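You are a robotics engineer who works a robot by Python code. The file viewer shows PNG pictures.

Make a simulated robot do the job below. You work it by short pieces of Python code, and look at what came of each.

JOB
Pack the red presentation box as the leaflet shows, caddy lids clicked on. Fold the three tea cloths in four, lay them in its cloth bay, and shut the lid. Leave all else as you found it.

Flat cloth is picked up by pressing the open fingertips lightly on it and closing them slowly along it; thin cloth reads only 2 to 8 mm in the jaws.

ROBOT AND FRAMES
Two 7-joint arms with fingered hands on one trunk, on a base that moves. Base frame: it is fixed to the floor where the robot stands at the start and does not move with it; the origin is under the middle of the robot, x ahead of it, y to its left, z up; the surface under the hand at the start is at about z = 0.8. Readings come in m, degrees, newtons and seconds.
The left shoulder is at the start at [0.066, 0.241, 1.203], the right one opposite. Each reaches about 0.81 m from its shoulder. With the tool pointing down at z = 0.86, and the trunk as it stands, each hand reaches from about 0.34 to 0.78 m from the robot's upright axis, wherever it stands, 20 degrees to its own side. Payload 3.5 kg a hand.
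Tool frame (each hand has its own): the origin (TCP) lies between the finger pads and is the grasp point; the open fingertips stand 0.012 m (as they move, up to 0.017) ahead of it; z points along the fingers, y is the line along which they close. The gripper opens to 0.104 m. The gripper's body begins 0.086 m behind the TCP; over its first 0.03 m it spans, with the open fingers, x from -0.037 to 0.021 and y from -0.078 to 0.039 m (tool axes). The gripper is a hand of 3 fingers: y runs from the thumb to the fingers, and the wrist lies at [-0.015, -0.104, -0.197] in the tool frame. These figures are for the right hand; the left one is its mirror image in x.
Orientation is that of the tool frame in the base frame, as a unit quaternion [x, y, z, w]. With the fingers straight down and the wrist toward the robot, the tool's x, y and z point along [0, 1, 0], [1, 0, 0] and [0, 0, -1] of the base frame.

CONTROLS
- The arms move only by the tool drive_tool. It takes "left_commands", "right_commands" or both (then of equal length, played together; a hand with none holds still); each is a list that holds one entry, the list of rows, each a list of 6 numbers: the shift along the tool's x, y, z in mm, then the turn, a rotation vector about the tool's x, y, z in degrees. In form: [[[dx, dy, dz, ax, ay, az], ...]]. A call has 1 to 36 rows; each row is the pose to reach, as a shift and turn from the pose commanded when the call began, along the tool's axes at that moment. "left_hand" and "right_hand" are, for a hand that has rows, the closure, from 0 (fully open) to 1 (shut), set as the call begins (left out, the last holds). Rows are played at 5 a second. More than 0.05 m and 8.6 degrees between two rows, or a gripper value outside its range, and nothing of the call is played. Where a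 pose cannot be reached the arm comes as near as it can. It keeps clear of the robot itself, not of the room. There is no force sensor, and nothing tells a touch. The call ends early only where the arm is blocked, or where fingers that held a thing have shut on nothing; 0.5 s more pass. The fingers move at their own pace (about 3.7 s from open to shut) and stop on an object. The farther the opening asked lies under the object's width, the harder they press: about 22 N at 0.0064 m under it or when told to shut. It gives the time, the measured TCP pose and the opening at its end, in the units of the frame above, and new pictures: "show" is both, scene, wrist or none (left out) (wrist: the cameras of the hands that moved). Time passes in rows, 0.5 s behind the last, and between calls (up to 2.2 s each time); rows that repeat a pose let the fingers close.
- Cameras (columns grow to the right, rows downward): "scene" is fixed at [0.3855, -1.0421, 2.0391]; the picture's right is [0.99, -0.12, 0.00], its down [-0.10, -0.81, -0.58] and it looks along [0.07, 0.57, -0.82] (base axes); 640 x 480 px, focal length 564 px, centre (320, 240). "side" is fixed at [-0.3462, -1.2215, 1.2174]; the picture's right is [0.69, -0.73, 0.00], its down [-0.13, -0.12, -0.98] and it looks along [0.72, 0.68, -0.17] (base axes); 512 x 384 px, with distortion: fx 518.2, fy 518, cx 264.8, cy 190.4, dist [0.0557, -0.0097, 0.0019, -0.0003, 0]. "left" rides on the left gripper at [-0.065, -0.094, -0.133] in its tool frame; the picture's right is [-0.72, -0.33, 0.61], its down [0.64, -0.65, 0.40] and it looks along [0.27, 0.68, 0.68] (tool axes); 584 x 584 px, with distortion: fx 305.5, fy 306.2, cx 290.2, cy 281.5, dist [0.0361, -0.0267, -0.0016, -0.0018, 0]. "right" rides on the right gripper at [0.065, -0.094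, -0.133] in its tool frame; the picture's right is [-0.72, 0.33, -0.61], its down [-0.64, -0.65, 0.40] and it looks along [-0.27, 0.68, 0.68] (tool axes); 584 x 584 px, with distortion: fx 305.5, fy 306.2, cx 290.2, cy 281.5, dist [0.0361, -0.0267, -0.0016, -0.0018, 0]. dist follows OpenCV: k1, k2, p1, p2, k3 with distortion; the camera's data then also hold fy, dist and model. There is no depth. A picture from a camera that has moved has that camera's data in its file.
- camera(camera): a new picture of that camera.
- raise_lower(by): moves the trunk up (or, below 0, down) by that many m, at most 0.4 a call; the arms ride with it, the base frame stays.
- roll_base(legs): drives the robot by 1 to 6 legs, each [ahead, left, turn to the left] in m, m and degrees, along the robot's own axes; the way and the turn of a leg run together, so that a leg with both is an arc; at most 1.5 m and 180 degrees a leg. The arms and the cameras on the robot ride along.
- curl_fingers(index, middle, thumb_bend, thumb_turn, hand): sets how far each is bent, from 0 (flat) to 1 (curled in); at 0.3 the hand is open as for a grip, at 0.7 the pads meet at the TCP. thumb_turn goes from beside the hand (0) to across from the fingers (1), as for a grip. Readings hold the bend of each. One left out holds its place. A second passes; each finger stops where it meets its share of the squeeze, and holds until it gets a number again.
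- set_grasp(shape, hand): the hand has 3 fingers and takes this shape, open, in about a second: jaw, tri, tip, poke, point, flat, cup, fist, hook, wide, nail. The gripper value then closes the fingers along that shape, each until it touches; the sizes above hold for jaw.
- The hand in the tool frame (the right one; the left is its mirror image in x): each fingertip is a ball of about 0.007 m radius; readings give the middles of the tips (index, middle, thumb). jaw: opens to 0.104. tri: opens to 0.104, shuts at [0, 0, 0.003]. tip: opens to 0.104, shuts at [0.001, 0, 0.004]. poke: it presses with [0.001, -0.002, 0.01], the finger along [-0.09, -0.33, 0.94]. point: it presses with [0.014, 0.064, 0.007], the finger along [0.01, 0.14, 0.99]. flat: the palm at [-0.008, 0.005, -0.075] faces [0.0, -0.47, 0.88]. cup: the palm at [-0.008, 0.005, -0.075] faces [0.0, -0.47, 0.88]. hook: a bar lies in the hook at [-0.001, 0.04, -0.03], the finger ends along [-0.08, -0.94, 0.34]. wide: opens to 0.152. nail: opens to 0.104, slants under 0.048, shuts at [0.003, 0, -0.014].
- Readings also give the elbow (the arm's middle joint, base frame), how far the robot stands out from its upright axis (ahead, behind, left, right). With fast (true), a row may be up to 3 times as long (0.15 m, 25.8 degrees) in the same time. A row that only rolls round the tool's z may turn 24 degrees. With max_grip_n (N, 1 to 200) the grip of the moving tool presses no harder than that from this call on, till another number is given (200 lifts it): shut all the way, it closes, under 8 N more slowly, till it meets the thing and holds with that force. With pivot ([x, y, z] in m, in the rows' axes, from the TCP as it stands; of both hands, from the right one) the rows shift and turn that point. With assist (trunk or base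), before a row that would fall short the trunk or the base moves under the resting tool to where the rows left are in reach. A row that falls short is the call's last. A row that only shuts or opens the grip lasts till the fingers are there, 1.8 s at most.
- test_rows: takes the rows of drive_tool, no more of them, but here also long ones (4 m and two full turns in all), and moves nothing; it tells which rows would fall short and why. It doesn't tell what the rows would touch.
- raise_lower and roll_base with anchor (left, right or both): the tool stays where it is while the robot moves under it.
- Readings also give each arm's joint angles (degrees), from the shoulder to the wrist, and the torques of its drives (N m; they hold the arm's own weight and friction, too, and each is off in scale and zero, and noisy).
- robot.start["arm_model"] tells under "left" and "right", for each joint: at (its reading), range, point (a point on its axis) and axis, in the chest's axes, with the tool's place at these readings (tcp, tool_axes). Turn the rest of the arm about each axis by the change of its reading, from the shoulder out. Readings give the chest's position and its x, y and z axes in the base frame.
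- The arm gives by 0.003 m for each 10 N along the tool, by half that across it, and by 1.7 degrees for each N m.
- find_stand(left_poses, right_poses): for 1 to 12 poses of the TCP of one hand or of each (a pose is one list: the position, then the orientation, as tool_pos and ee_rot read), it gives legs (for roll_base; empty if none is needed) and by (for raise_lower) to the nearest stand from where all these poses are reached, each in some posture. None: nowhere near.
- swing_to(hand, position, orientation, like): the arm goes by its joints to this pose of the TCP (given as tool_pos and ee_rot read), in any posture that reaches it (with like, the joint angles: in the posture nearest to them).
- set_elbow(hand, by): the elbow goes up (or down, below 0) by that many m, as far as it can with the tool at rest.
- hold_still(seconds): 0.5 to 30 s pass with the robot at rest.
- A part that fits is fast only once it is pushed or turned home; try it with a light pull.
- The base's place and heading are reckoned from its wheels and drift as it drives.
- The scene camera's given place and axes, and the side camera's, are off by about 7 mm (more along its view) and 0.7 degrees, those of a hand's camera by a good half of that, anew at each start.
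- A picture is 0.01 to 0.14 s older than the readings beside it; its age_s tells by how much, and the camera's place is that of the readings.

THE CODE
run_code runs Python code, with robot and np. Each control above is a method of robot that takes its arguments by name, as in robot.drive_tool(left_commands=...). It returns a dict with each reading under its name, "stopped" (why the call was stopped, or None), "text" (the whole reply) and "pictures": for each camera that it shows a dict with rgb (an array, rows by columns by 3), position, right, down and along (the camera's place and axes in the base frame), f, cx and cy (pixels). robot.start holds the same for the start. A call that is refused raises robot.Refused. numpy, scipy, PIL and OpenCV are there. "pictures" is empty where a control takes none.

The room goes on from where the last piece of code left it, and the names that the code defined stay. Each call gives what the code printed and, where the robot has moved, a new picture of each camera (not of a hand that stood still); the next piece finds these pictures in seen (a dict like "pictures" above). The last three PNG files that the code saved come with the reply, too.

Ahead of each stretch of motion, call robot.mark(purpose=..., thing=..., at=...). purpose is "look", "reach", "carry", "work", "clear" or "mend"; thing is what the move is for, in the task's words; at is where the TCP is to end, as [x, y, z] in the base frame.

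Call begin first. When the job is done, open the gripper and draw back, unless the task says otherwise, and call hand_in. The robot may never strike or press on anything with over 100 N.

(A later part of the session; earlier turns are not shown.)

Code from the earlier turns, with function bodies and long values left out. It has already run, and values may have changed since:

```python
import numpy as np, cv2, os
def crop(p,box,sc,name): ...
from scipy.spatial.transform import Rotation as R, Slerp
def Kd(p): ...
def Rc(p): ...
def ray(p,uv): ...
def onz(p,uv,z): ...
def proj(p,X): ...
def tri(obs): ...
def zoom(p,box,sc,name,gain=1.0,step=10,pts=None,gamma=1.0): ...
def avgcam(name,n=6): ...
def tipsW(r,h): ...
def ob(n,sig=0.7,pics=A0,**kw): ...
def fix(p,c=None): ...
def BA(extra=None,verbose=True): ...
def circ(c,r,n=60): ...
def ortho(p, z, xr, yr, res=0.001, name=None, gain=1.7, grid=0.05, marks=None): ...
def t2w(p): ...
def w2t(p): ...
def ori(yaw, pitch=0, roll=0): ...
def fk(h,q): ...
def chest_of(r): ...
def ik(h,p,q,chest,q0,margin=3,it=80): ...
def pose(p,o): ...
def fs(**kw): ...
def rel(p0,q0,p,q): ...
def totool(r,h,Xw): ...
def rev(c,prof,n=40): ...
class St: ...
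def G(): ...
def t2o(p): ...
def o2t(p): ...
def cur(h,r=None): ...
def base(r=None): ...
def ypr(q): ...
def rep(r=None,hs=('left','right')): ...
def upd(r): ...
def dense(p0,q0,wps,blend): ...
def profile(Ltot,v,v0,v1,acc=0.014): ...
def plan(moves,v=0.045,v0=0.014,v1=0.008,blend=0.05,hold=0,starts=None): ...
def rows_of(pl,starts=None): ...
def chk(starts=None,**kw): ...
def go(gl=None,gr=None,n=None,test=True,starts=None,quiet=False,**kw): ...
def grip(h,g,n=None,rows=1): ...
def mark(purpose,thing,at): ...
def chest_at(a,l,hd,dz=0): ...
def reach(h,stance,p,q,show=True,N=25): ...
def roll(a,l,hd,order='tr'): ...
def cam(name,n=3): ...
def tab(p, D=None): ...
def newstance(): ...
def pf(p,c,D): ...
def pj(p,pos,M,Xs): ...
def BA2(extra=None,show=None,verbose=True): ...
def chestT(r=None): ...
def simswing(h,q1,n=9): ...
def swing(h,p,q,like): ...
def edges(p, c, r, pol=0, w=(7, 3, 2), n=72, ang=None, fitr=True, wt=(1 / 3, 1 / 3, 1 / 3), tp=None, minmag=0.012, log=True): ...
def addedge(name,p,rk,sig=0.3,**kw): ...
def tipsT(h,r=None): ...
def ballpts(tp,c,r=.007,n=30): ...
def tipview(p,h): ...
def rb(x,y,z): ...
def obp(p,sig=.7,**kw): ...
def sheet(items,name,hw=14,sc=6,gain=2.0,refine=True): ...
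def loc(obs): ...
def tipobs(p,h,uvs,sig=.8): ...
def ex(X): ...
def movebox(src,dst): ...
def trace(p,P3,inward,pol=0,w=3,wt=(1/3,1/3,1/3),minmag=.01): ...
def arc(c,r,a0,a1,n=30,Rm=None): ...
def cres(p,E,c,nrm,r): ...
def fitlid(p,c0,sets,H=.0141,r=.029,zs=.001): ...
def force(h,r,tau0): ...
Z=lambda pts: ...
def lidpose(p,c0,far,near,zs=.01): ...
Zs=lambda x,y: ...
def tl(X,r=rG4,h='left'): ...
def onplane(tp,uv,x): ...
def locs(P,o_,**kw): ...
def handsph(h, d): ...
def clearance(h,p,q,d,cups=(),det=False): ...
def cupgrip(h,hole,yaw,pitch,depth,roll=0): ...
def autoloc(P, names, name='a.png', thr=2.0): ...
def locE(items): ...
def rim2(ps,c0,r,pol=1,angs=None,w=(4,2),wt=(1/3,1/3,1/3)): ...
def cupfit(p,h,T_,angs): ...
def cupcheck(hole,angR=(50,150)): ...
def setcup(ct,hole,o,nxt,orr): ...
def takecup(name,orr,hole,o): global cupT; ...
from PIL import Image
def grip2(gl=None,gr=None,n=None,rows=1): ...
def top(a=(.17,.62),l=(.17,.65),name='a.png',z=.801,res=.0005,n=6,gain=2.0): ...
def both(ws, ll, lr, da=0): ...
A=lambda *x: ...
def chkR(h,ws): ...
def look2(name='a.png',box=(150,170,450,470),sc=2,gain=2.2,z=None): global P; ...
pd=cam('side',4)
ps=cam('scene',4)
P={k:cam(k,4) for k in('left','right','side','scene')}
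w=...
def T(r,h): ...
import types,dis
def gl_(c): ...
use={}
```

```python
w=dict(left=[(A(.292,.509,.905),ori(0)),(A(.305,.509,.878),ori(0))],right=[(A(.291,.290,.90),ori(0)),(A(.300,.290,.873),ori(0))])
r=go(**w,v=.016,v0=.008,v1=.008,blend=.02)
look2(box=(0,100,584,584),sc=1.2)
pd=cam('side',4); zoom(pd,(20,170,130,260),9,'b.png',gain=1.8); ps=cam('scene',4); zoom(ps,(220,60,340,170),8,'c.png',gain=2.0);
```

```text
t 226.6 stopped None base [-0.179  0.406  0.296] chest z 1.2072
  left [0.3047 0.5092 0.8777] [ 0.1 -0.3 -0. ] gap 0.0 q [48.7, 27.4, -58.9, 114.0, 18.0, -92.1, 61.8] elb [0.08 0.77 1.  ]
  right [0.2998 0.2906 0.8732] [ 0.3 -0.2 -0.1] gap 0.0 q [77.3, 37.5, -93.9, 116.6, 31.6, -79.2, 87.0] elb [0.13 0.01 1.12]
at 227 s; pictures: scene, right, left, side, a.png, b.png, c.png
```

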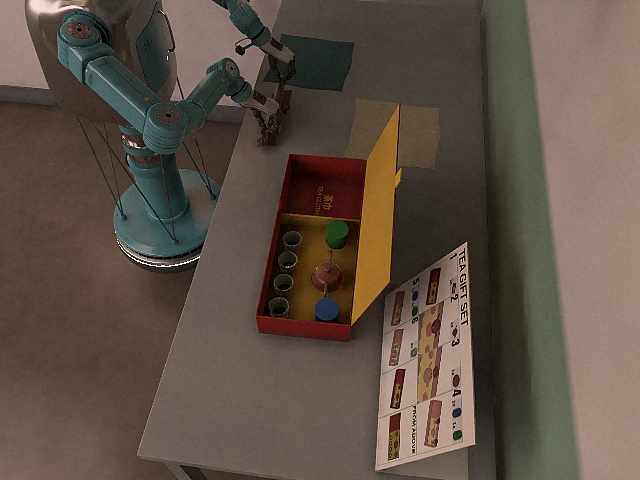

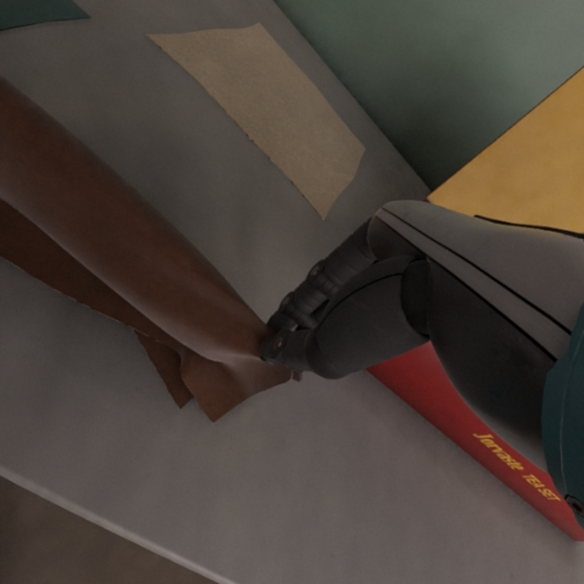

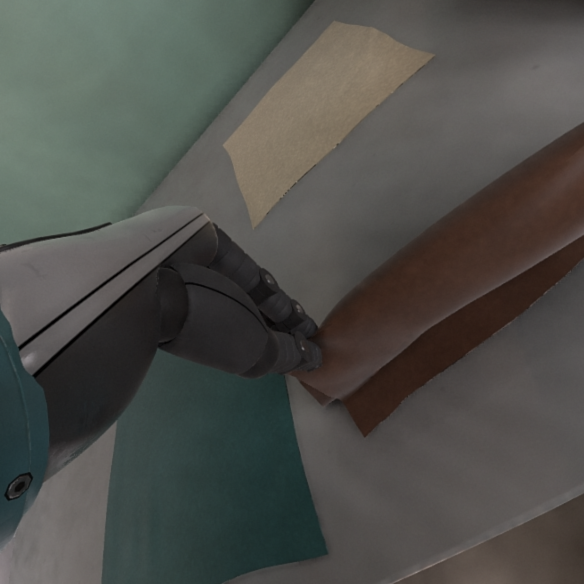

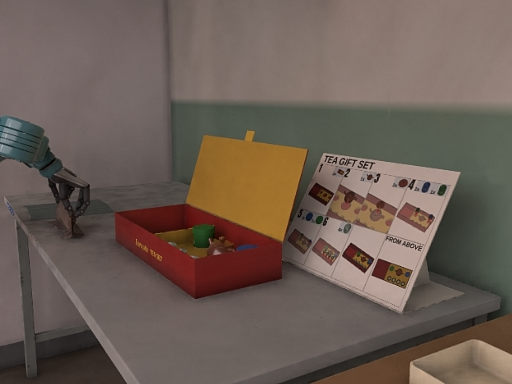

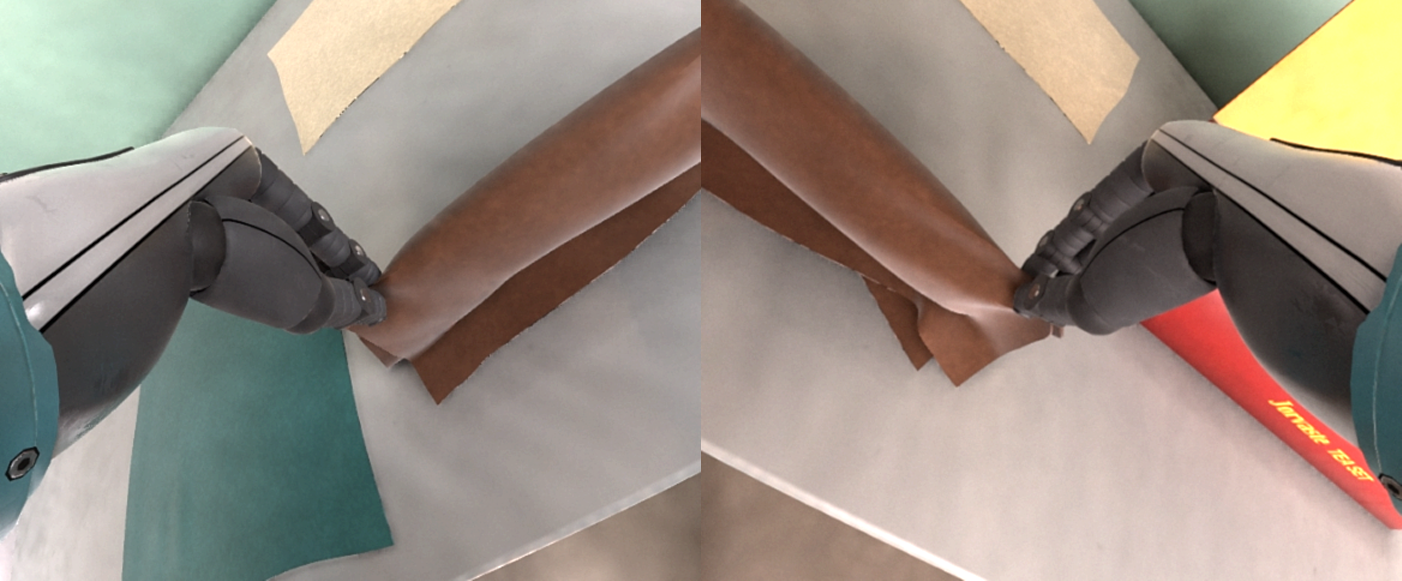

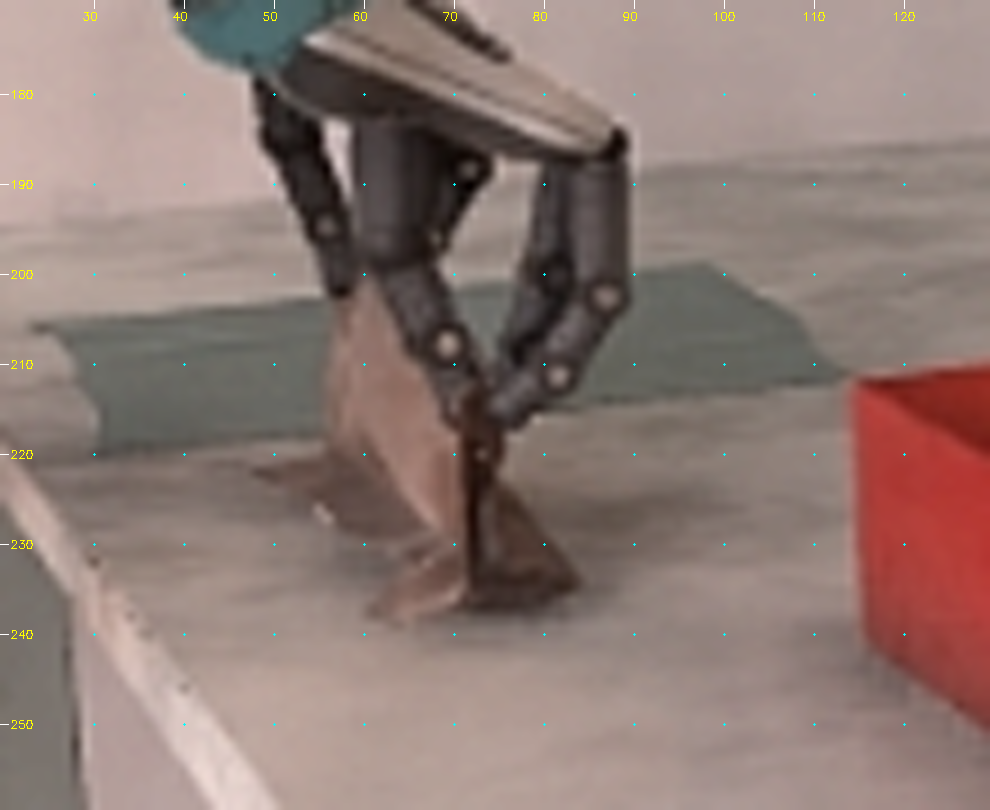

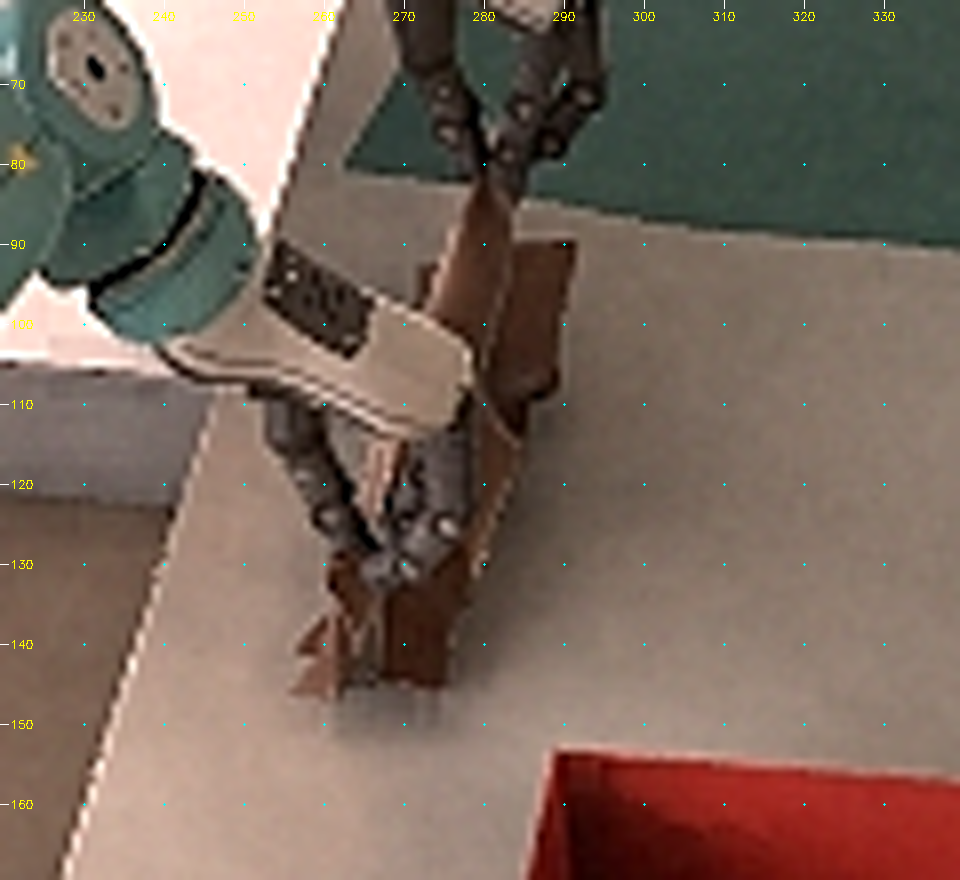

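```python
w=dict(left=[(A(.292,.504,.915),ori(0)),(A(.272,.497,.932),ori(0))],right=[(A(.299,.291,.878),ori(0)),(A(.298,.291,.882),ori(0))])
chk(**w)
r=go(**w,v=.018,v0=.008,v1=.008,blend=.02)
def views(box=(0,100,584,584),sb=(20,170,130,260),cb=(220,60,340,170)):
    global ps,pd
    look2(box=box,sc=1.2)
    pd=cam('side',4); ps=cam('scene',4)
    i1=zoom(pd,sb,8,None,gain=1.8); i2=zoom(ps,cb,7,None,gain=2.0); H=max(len(i1),len(i2))
    Image.fromarray(np.hstack([np.pad(i,((0,H-len(i)),(0,0),(0,0))) for i in(i1,i2)])).save('b.png')
views()
```

```text
rows 5 every row is in reach
left fingertips at the last pose, as now bent (base frame): [[0.383, 0.419, 0.928], [0.389, 0.434, 0.927], [0.371, 0.428, 0.927]]
right fingertips at the last pose, as now bent (base frame): [[0.362, 0.222, 0.878], [0.355, 0.208, 0.878], [0.347, 0.222, 0.878]]
t 228.1 stopped None base [-0.179  0.406  0.296] chest z 1.2068
  left [0.2723 0.4968 0.9323] [-0.2  0.3 -0.1] gap 0.0 q [52.3, 25.7, -57.9, 124.2, 21.0, -104.6, 64.6] elb [0.09 0.76 1.02]
  right [0.2984 0.2903 0.8818] [-0.2  0.2  0. ] gap 0.0 q [77.8, 37.8, -93.2, 118.1, 31.8, -80.8, 87.6] elb [0.13 0.01 1.12]
at 229 s; pictures: scene, right, left, side, a.png, b.png
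```

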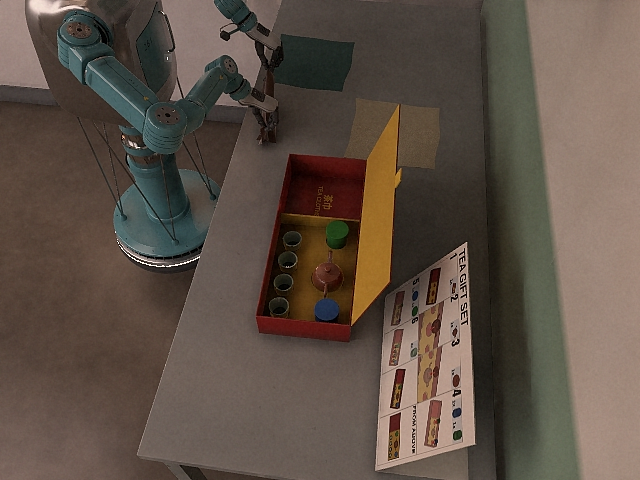

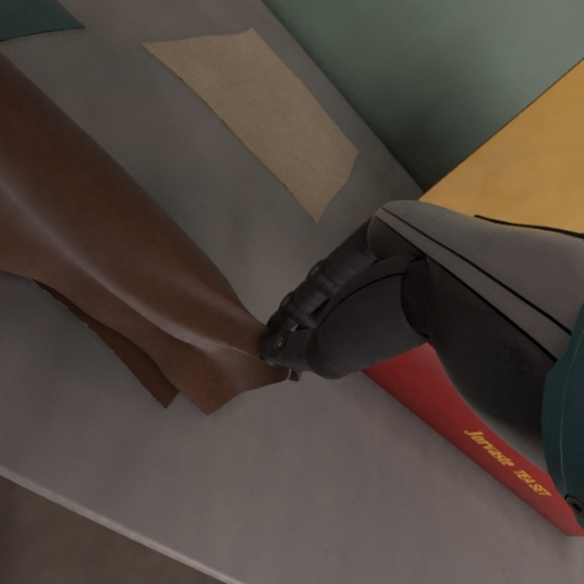

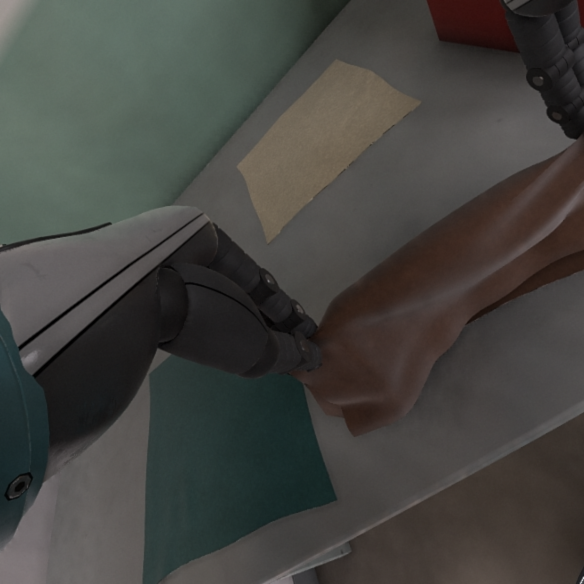

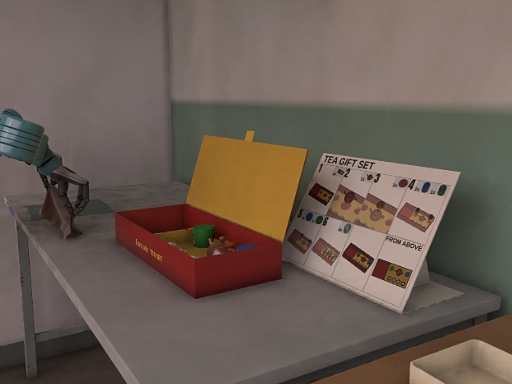

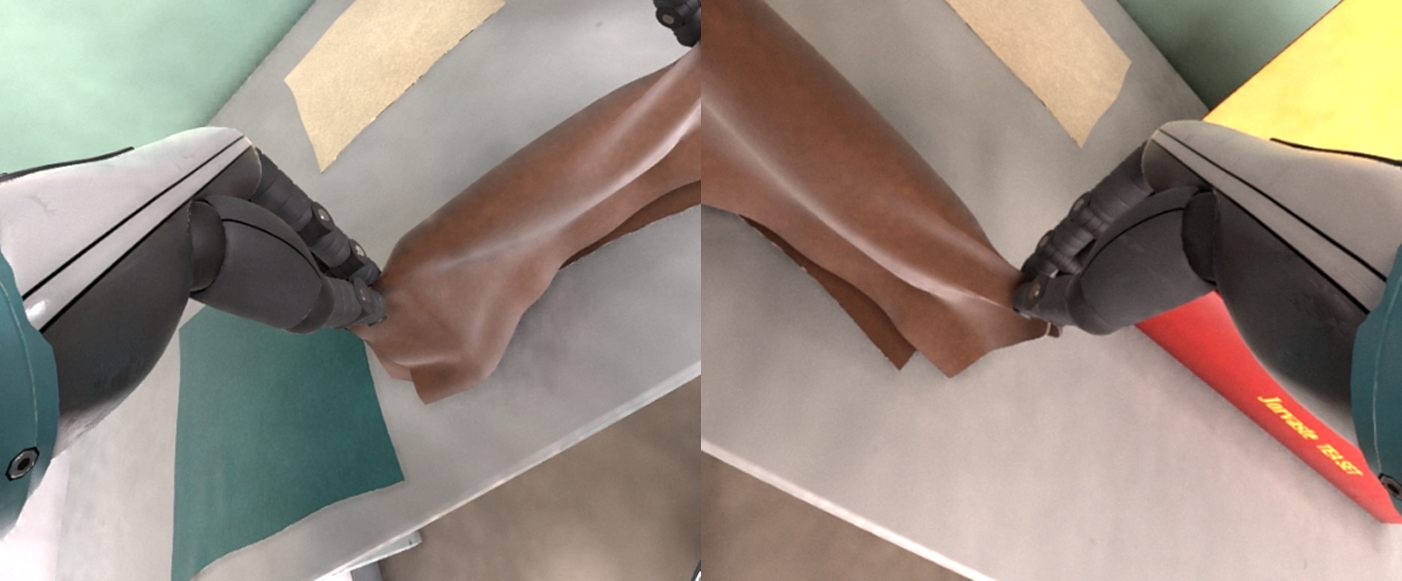

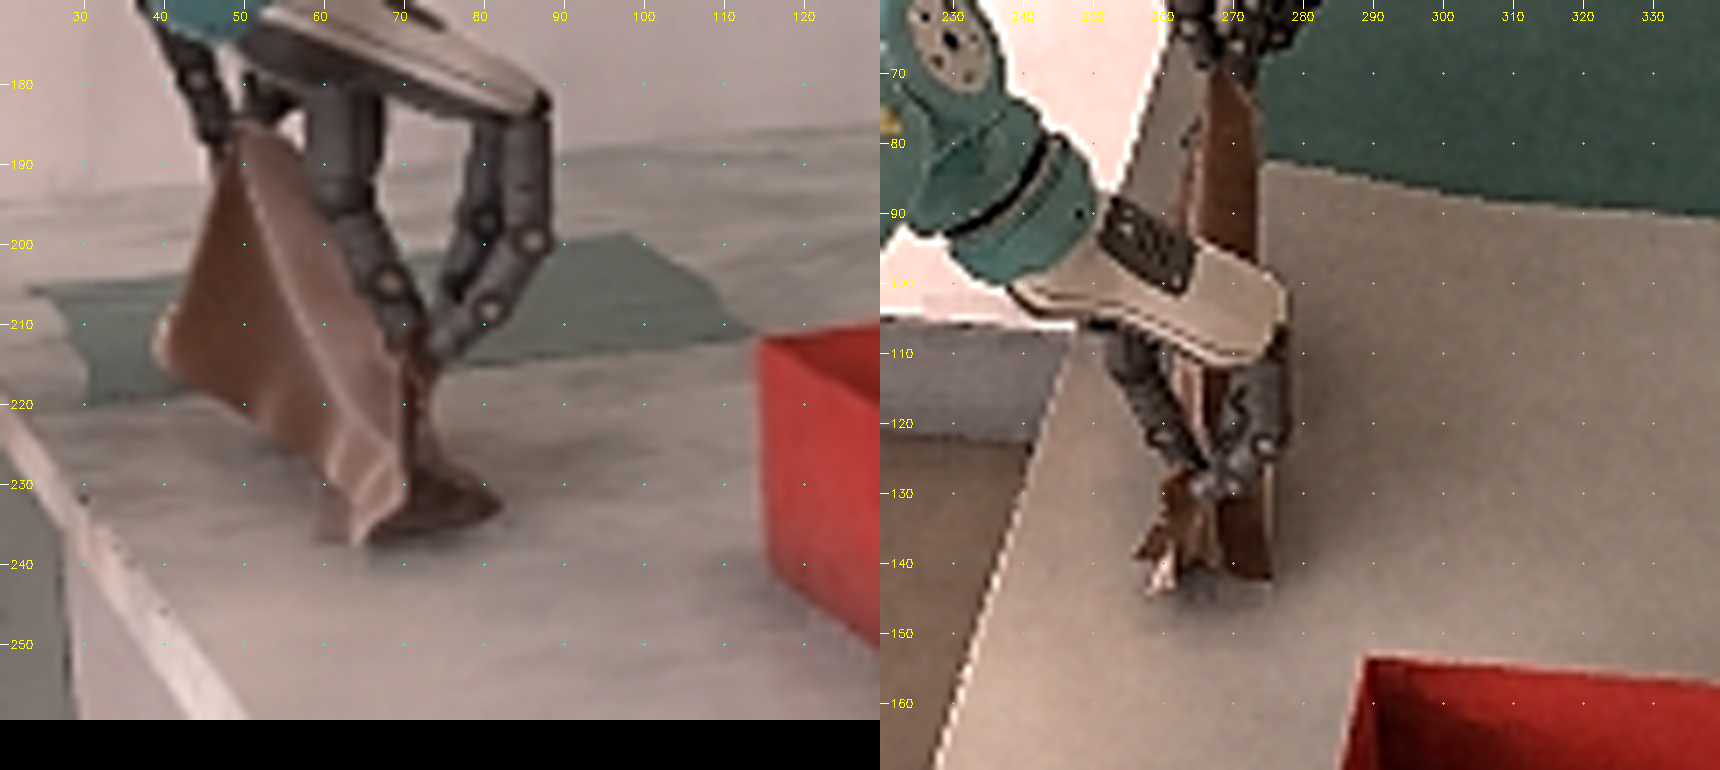

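```python
w=dict(left=[(A(.31,.502,.914),ori(0)),(A(.35,.506,.877),ori(0))],right=[(A(.306,.289,.876),ori(0)),(A(.322,.288,.862),ori(0))])
r=go(**w,v=.02,v0=.012,v1=.008,blend=.03)
views()
```

```text
t 230.3 stopped None base [-0.179  0.406  0.296] chest z 1.2068
  left [0.3498 0.5065 0.8763] [-0.3 -0.4  0.4] gap 0.0 q [52.5, 23.9, -57.8, 103.1, 20.0, -87.2, 57.0] elb [0.1  0.75 1.01]
  right [0.3222 0.289  0.8618] [0.3 0.2 0. ] gap 0.0 q [76.4, 36.4, -93.4, 111.0, 31.0, -75.5, 84.7] elb [0.13 0.01 1.11]
at 230 s; pictures: scene, right, left, side, a.png, b.png
```

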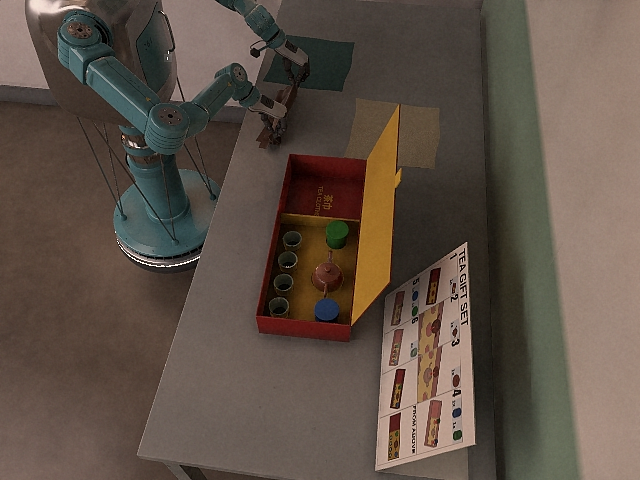

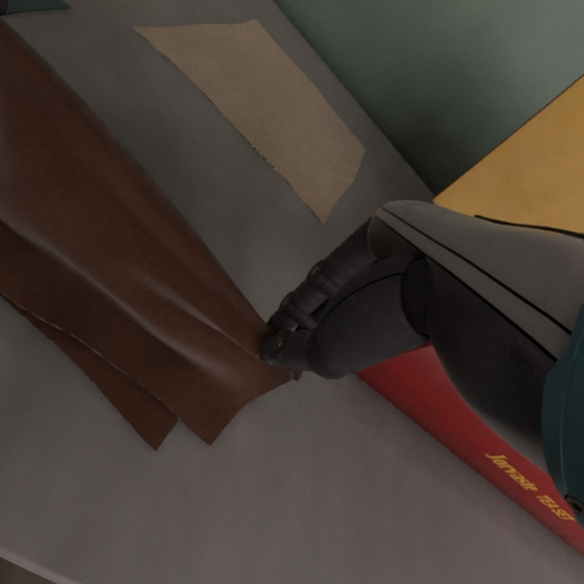

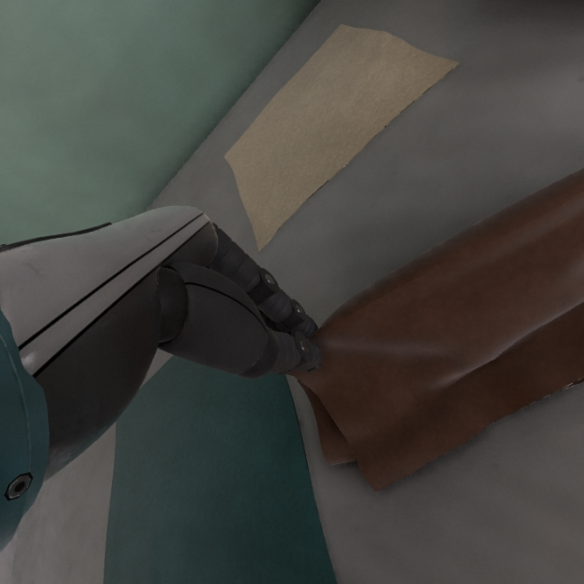

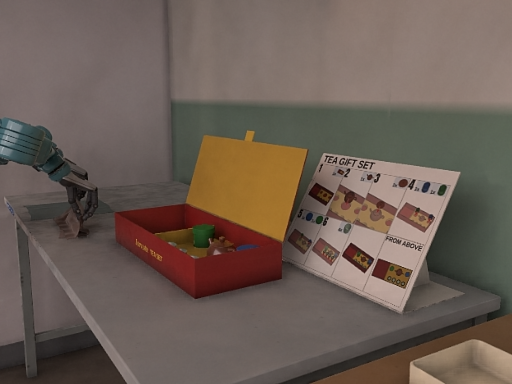

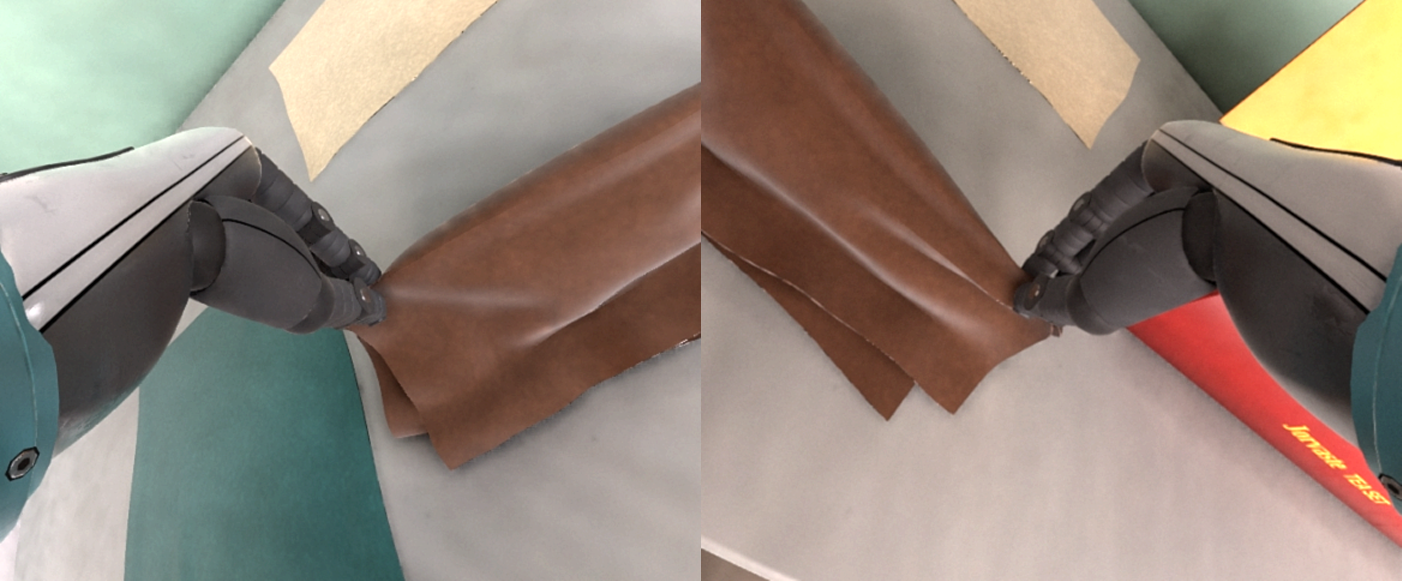

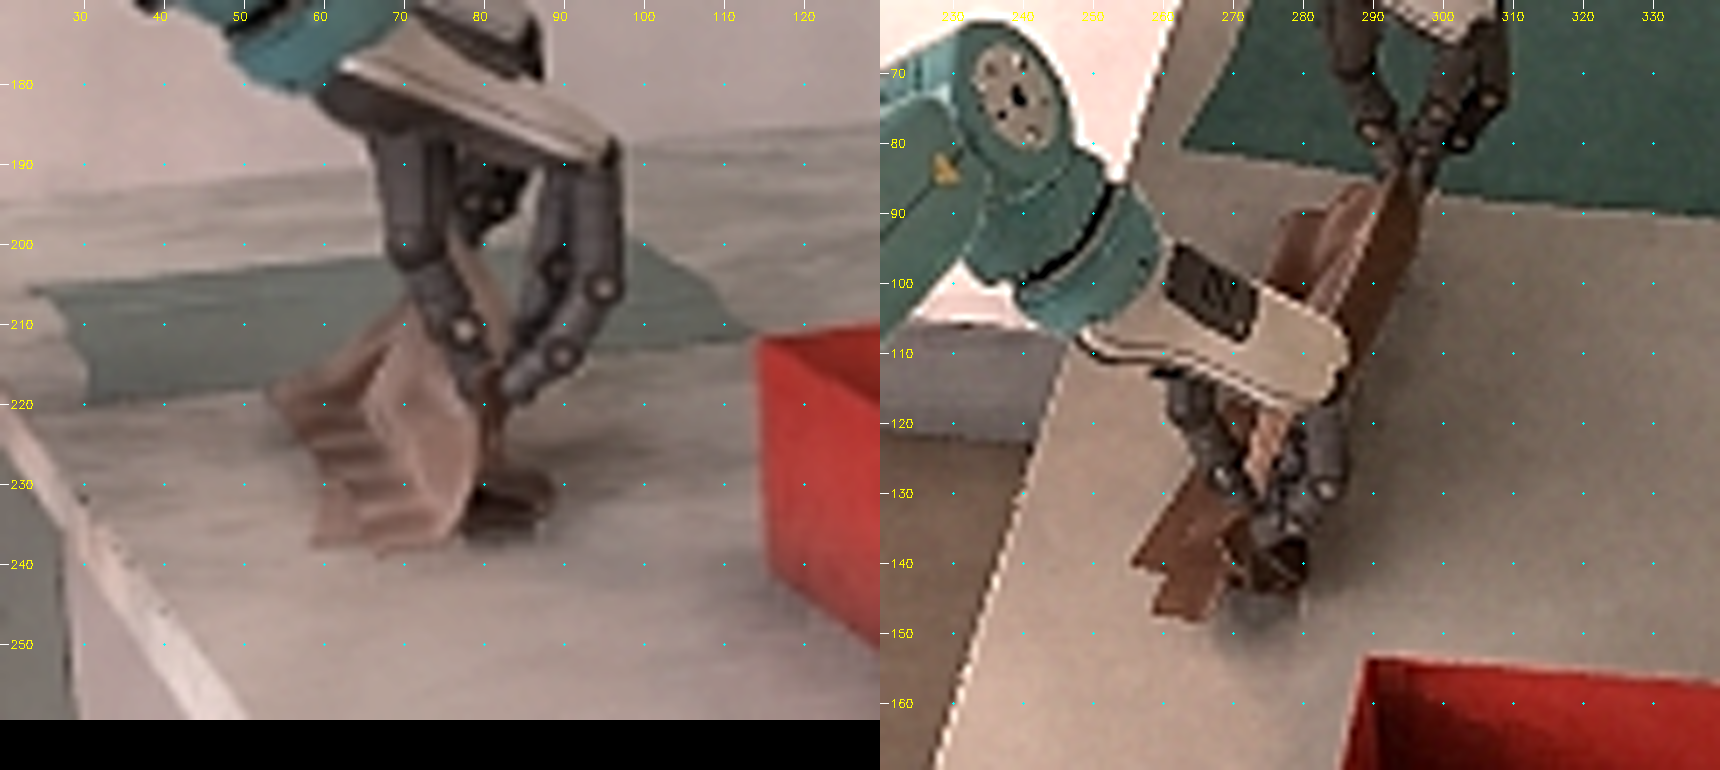

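```python
tl,tr_=tab(P['left']),tab(P['right'])
for n,c,uv,z in(('LT',tl,(377,491),.806),('LB',tl,(329,466),.802),('RT',tr_,(209,445),.804),('RB',tr_,(157,450),.801)): print(n,onz(c,uv,z).round(3))
print(tri([(tl,(377,491)),(tab(pd),(53.5,218.5))]))
zoom(P['left'],(270,330,470,520),5,'a.png',gain=2.8,step=20);
```

```text
LT [0.277 0.533 0.806]
LB [0.303 0.559 0.802]
RT [0.267 0.279 0.804]
RB [0.253 0.303 0.801]
(array([0.27818724, 0.53093256, 0.80961541]), [array([-1.2, -3.4]), array([-0.6,  0.1])])
at 230 s; pictures: a.png
```

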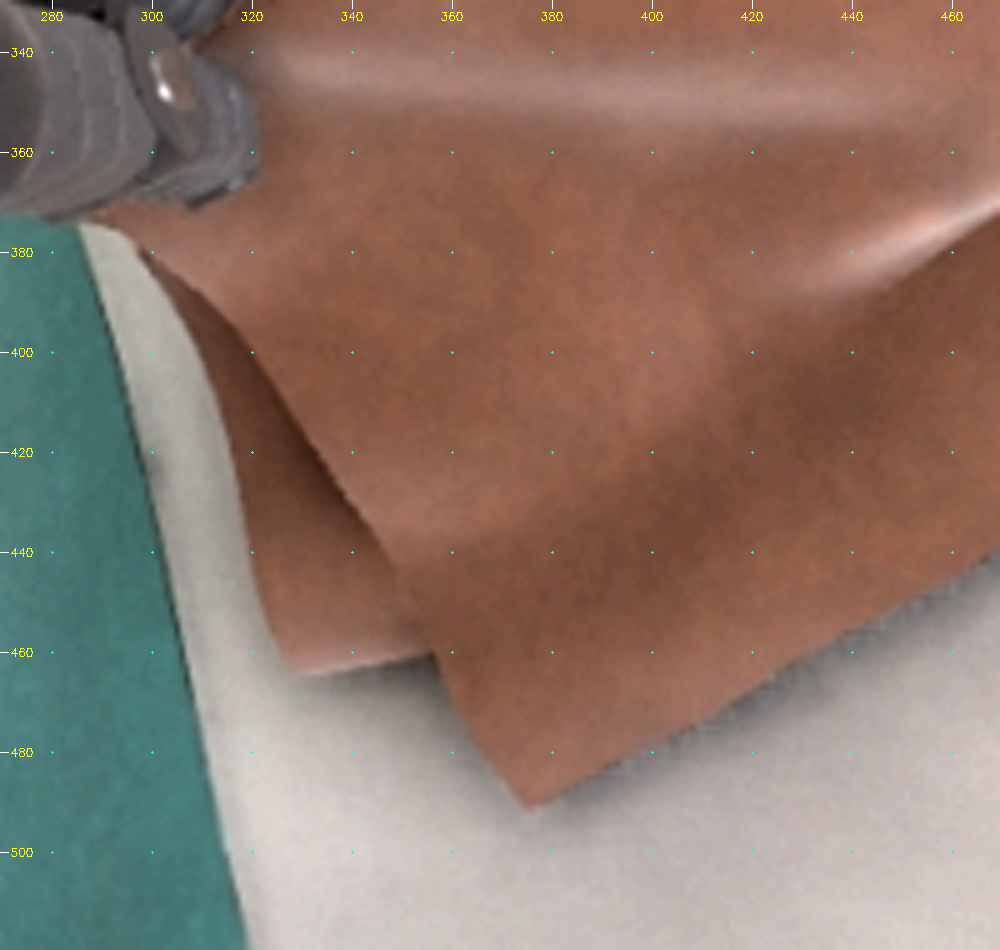

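```python
w=dict(left=[(A(.39,.511,.856),ori(0)),(A(.42,.514,.838),ori(0))],right=[(A(.348,.295,.85),ori(0)),(A(.368,.301,.834),ori(0))])
r=go(**w,v=.018,v0=.012,v1=.008,blend=.03)
views()
tl,tr_=tab(P['left']),tab(P['right'])
```

```text
t 232.0 stopped None base [-0.179  0.406  0.296] chest z 1.2072
  left [0.4196 0.5138 0.8388] [ 0.3  0.1 -0.1] gap 0.0 q [56.2, 18.7, -58.6, 81.0, 21.0, -72.2, 51.6] elb [0.11 0.72 1.02]
  right [0.3679 0.3002 0.8344] [-0.3  0.2  0. ] gap 0.0 q [75.5, 30.0, -93.9, 96.1, 31.7, -68.1, 81.2] elb [0.14 0.04 1.1 ]
at 232 s; pictures: scene, right, left, side, a.png, b.png
```

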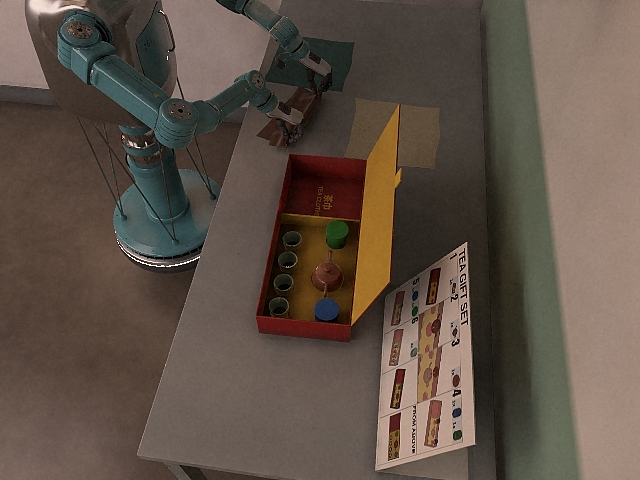

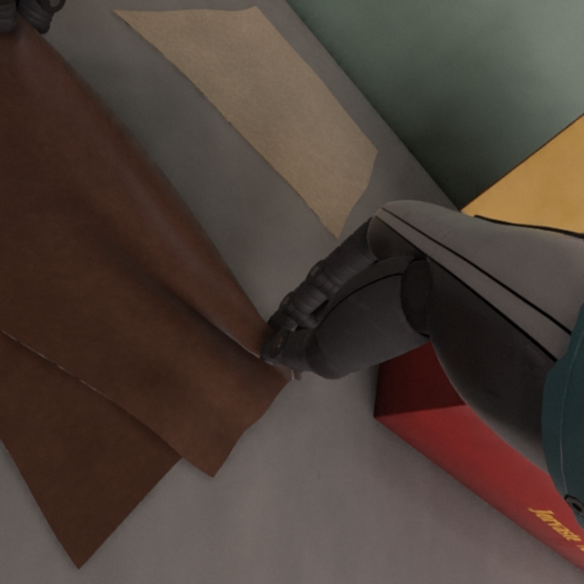

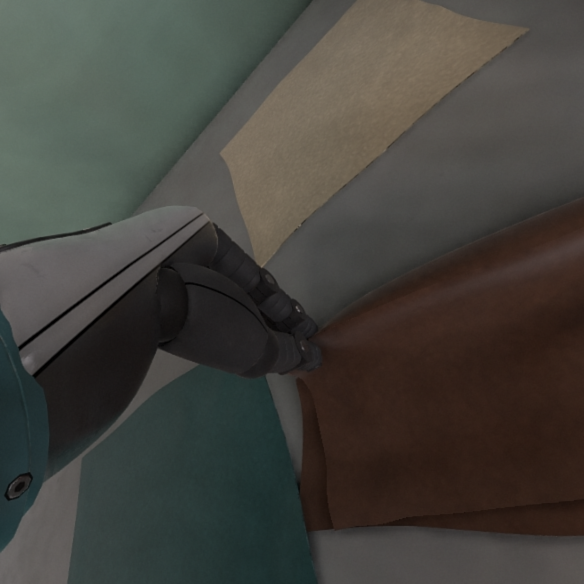

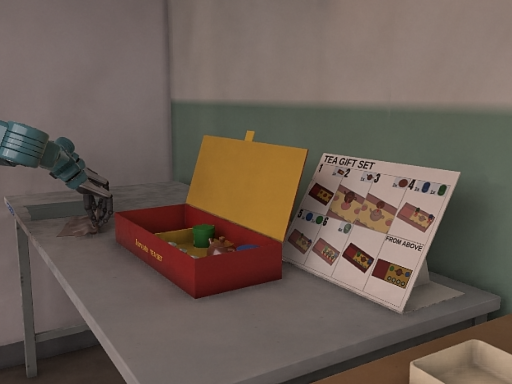

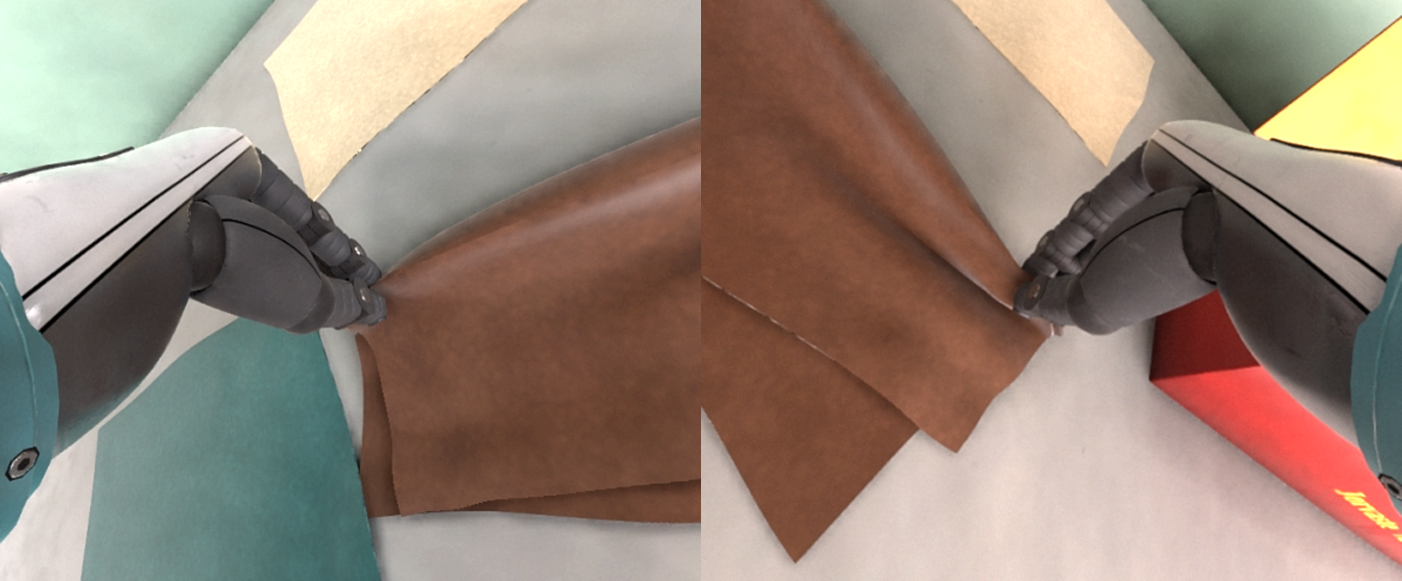

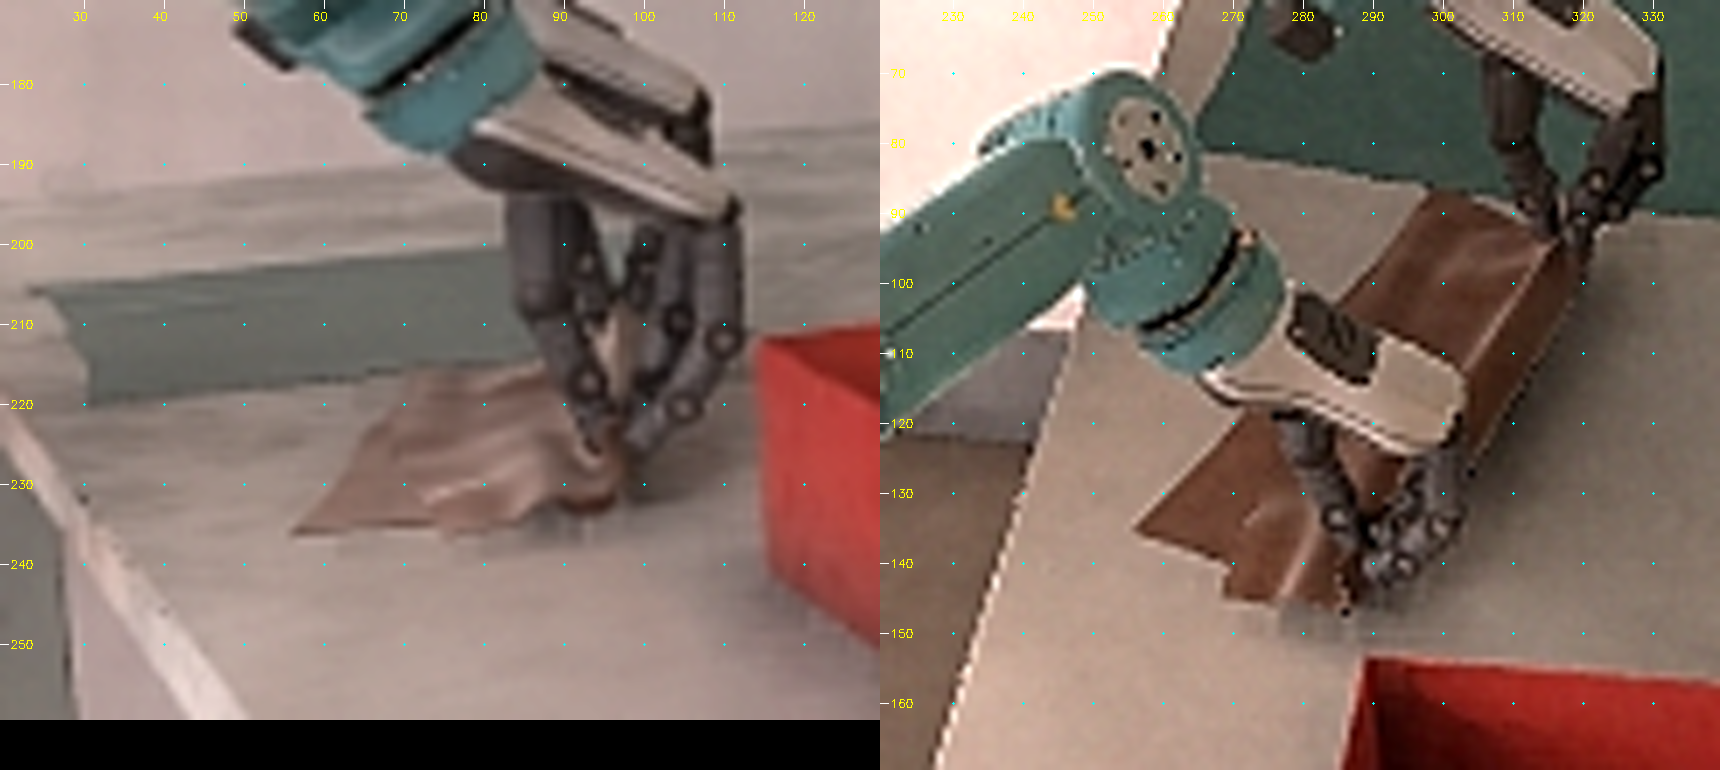

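```python
for n,c,uv,z in(('LT',tl,(333,529),.806),('LB',tl,(306,531),.803),('RT',tr_,(215,477),.803),('RB',tr_,(79,569),.801),('RBedge',tr_,(181,459),.801)): print(n,onz(c,uv,z).round(3))
i1=ortho(tl,.803,(.2,.5),(.24,.62),.0005,None,gain=2.5,grid=.02); i2=ortho(tr_,.803,(.2,.5),(.24,.62),.0005,None,gain=2.3,grid=.02)
Image.fromarray(np.hstack([i1,i2])).save('a.png')
ortho(tab(ps),.803,(.2,.5),(.24,.62),.0005,'b.png',gain=2.0,grid=.02);
```

```text
LT [0.338 0.553 0.806]
LB [0.343 0.571 0.803]
RT [0.296 0.291 0.803]
RB [0.25  0.325 0.801]
RBedge [0.296 0.31  0.801]
at 232 s; pictures: a.png, b.png
```

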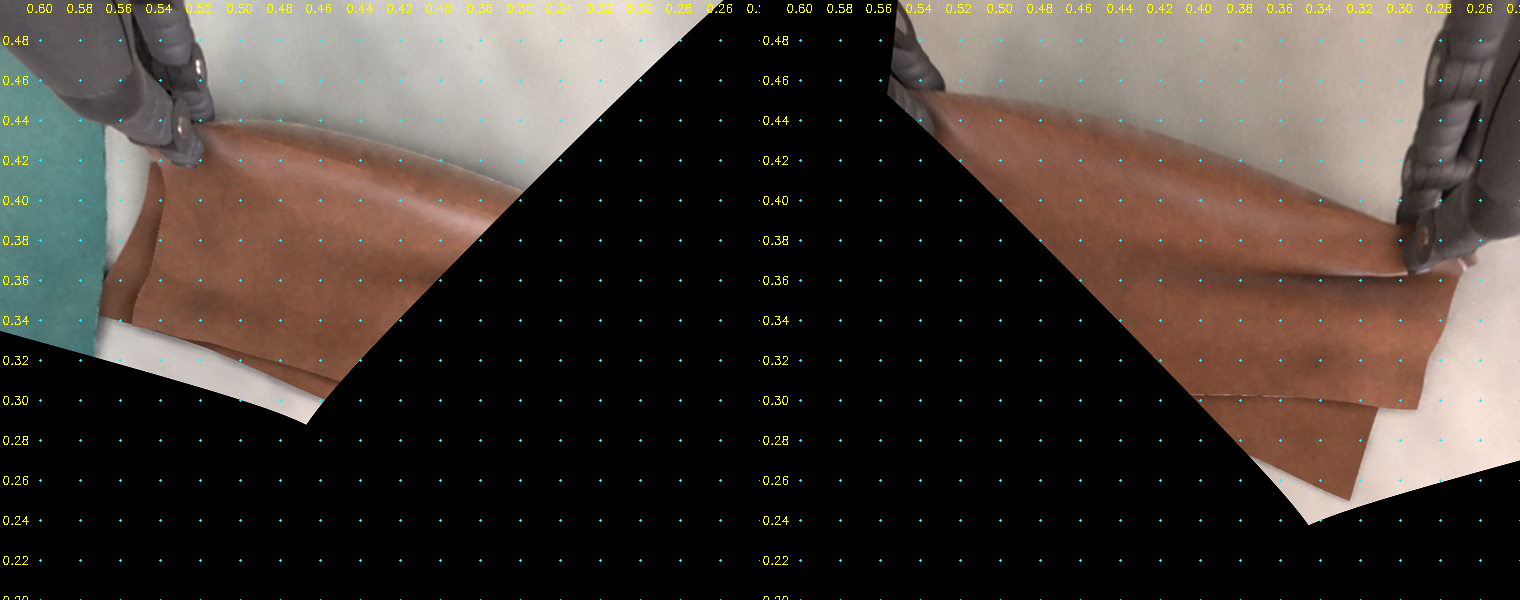

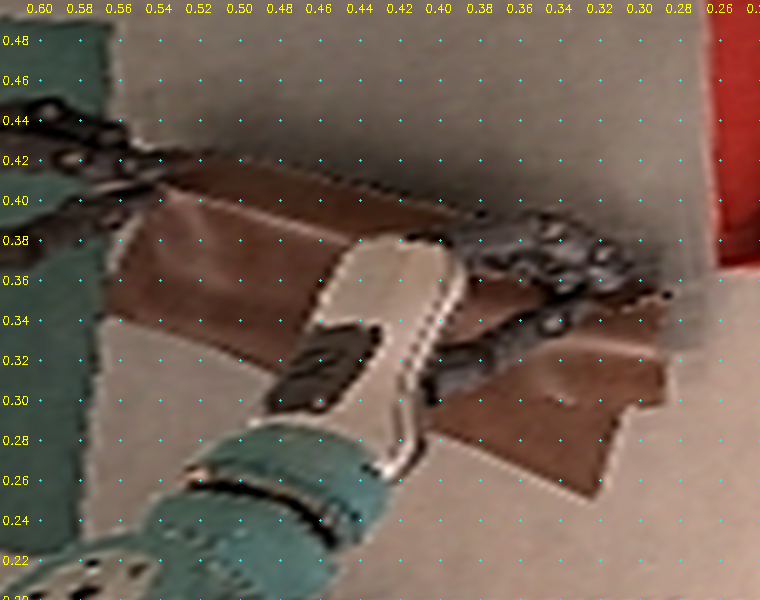

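```python
mark('mend','brown tea cloth',(.33,.32,.83))
w=dict(left=[(A(.416,.516,.843),ori(-8)),(A(.410,.517,.850),ori(-15))],right=[(A(.345,.315,.872),ori(-6)),(A(.305,.335,.898),ori(-12)),(A(.286,.346,.897),ori(-15))])
chk(**w)
r=go(**w,v=.018,v0=.01,v1=.008,blend=.02)
views()
tl,tr_=tab(P['left']),tab(P['right'])
```

```text
rows 6 every row is in reach
left fingertips at the last pose, as now bent (base frame): [[0.521, 0.406, 0.845], [0.53, 0.419, 0.844], [0.511, 0.418, 0.844]]
right fingertips at the last pose, as now bent (base frame): [[0.364, 0.278, 0.893], [0.354, 0.265, 0.893], [0.35, 0.281, 0.893]]
t 234.1 stopped None base [-0.179  0.406  0.296] chest z 1.2067
  left [0.41   0.5168 0.8498] [-15.    0.2  -0.1] gap 0.0 q [56.9, 24.3, -58.7, 85.4, 31.6, -65.8, 36.3] elb [0.11 0.75 1.03]
  right [0.2855 0.3454 0.8973] [-14.9  -0.6   0.1] gap 0.0 q [77.4, 22.8, -90.2, 113.2, 34.6, -99.2, 102.9] elb [0.16 0.08 1.11]
at 234 s; pictures: scene, right, left, side, a.png, b.png
```

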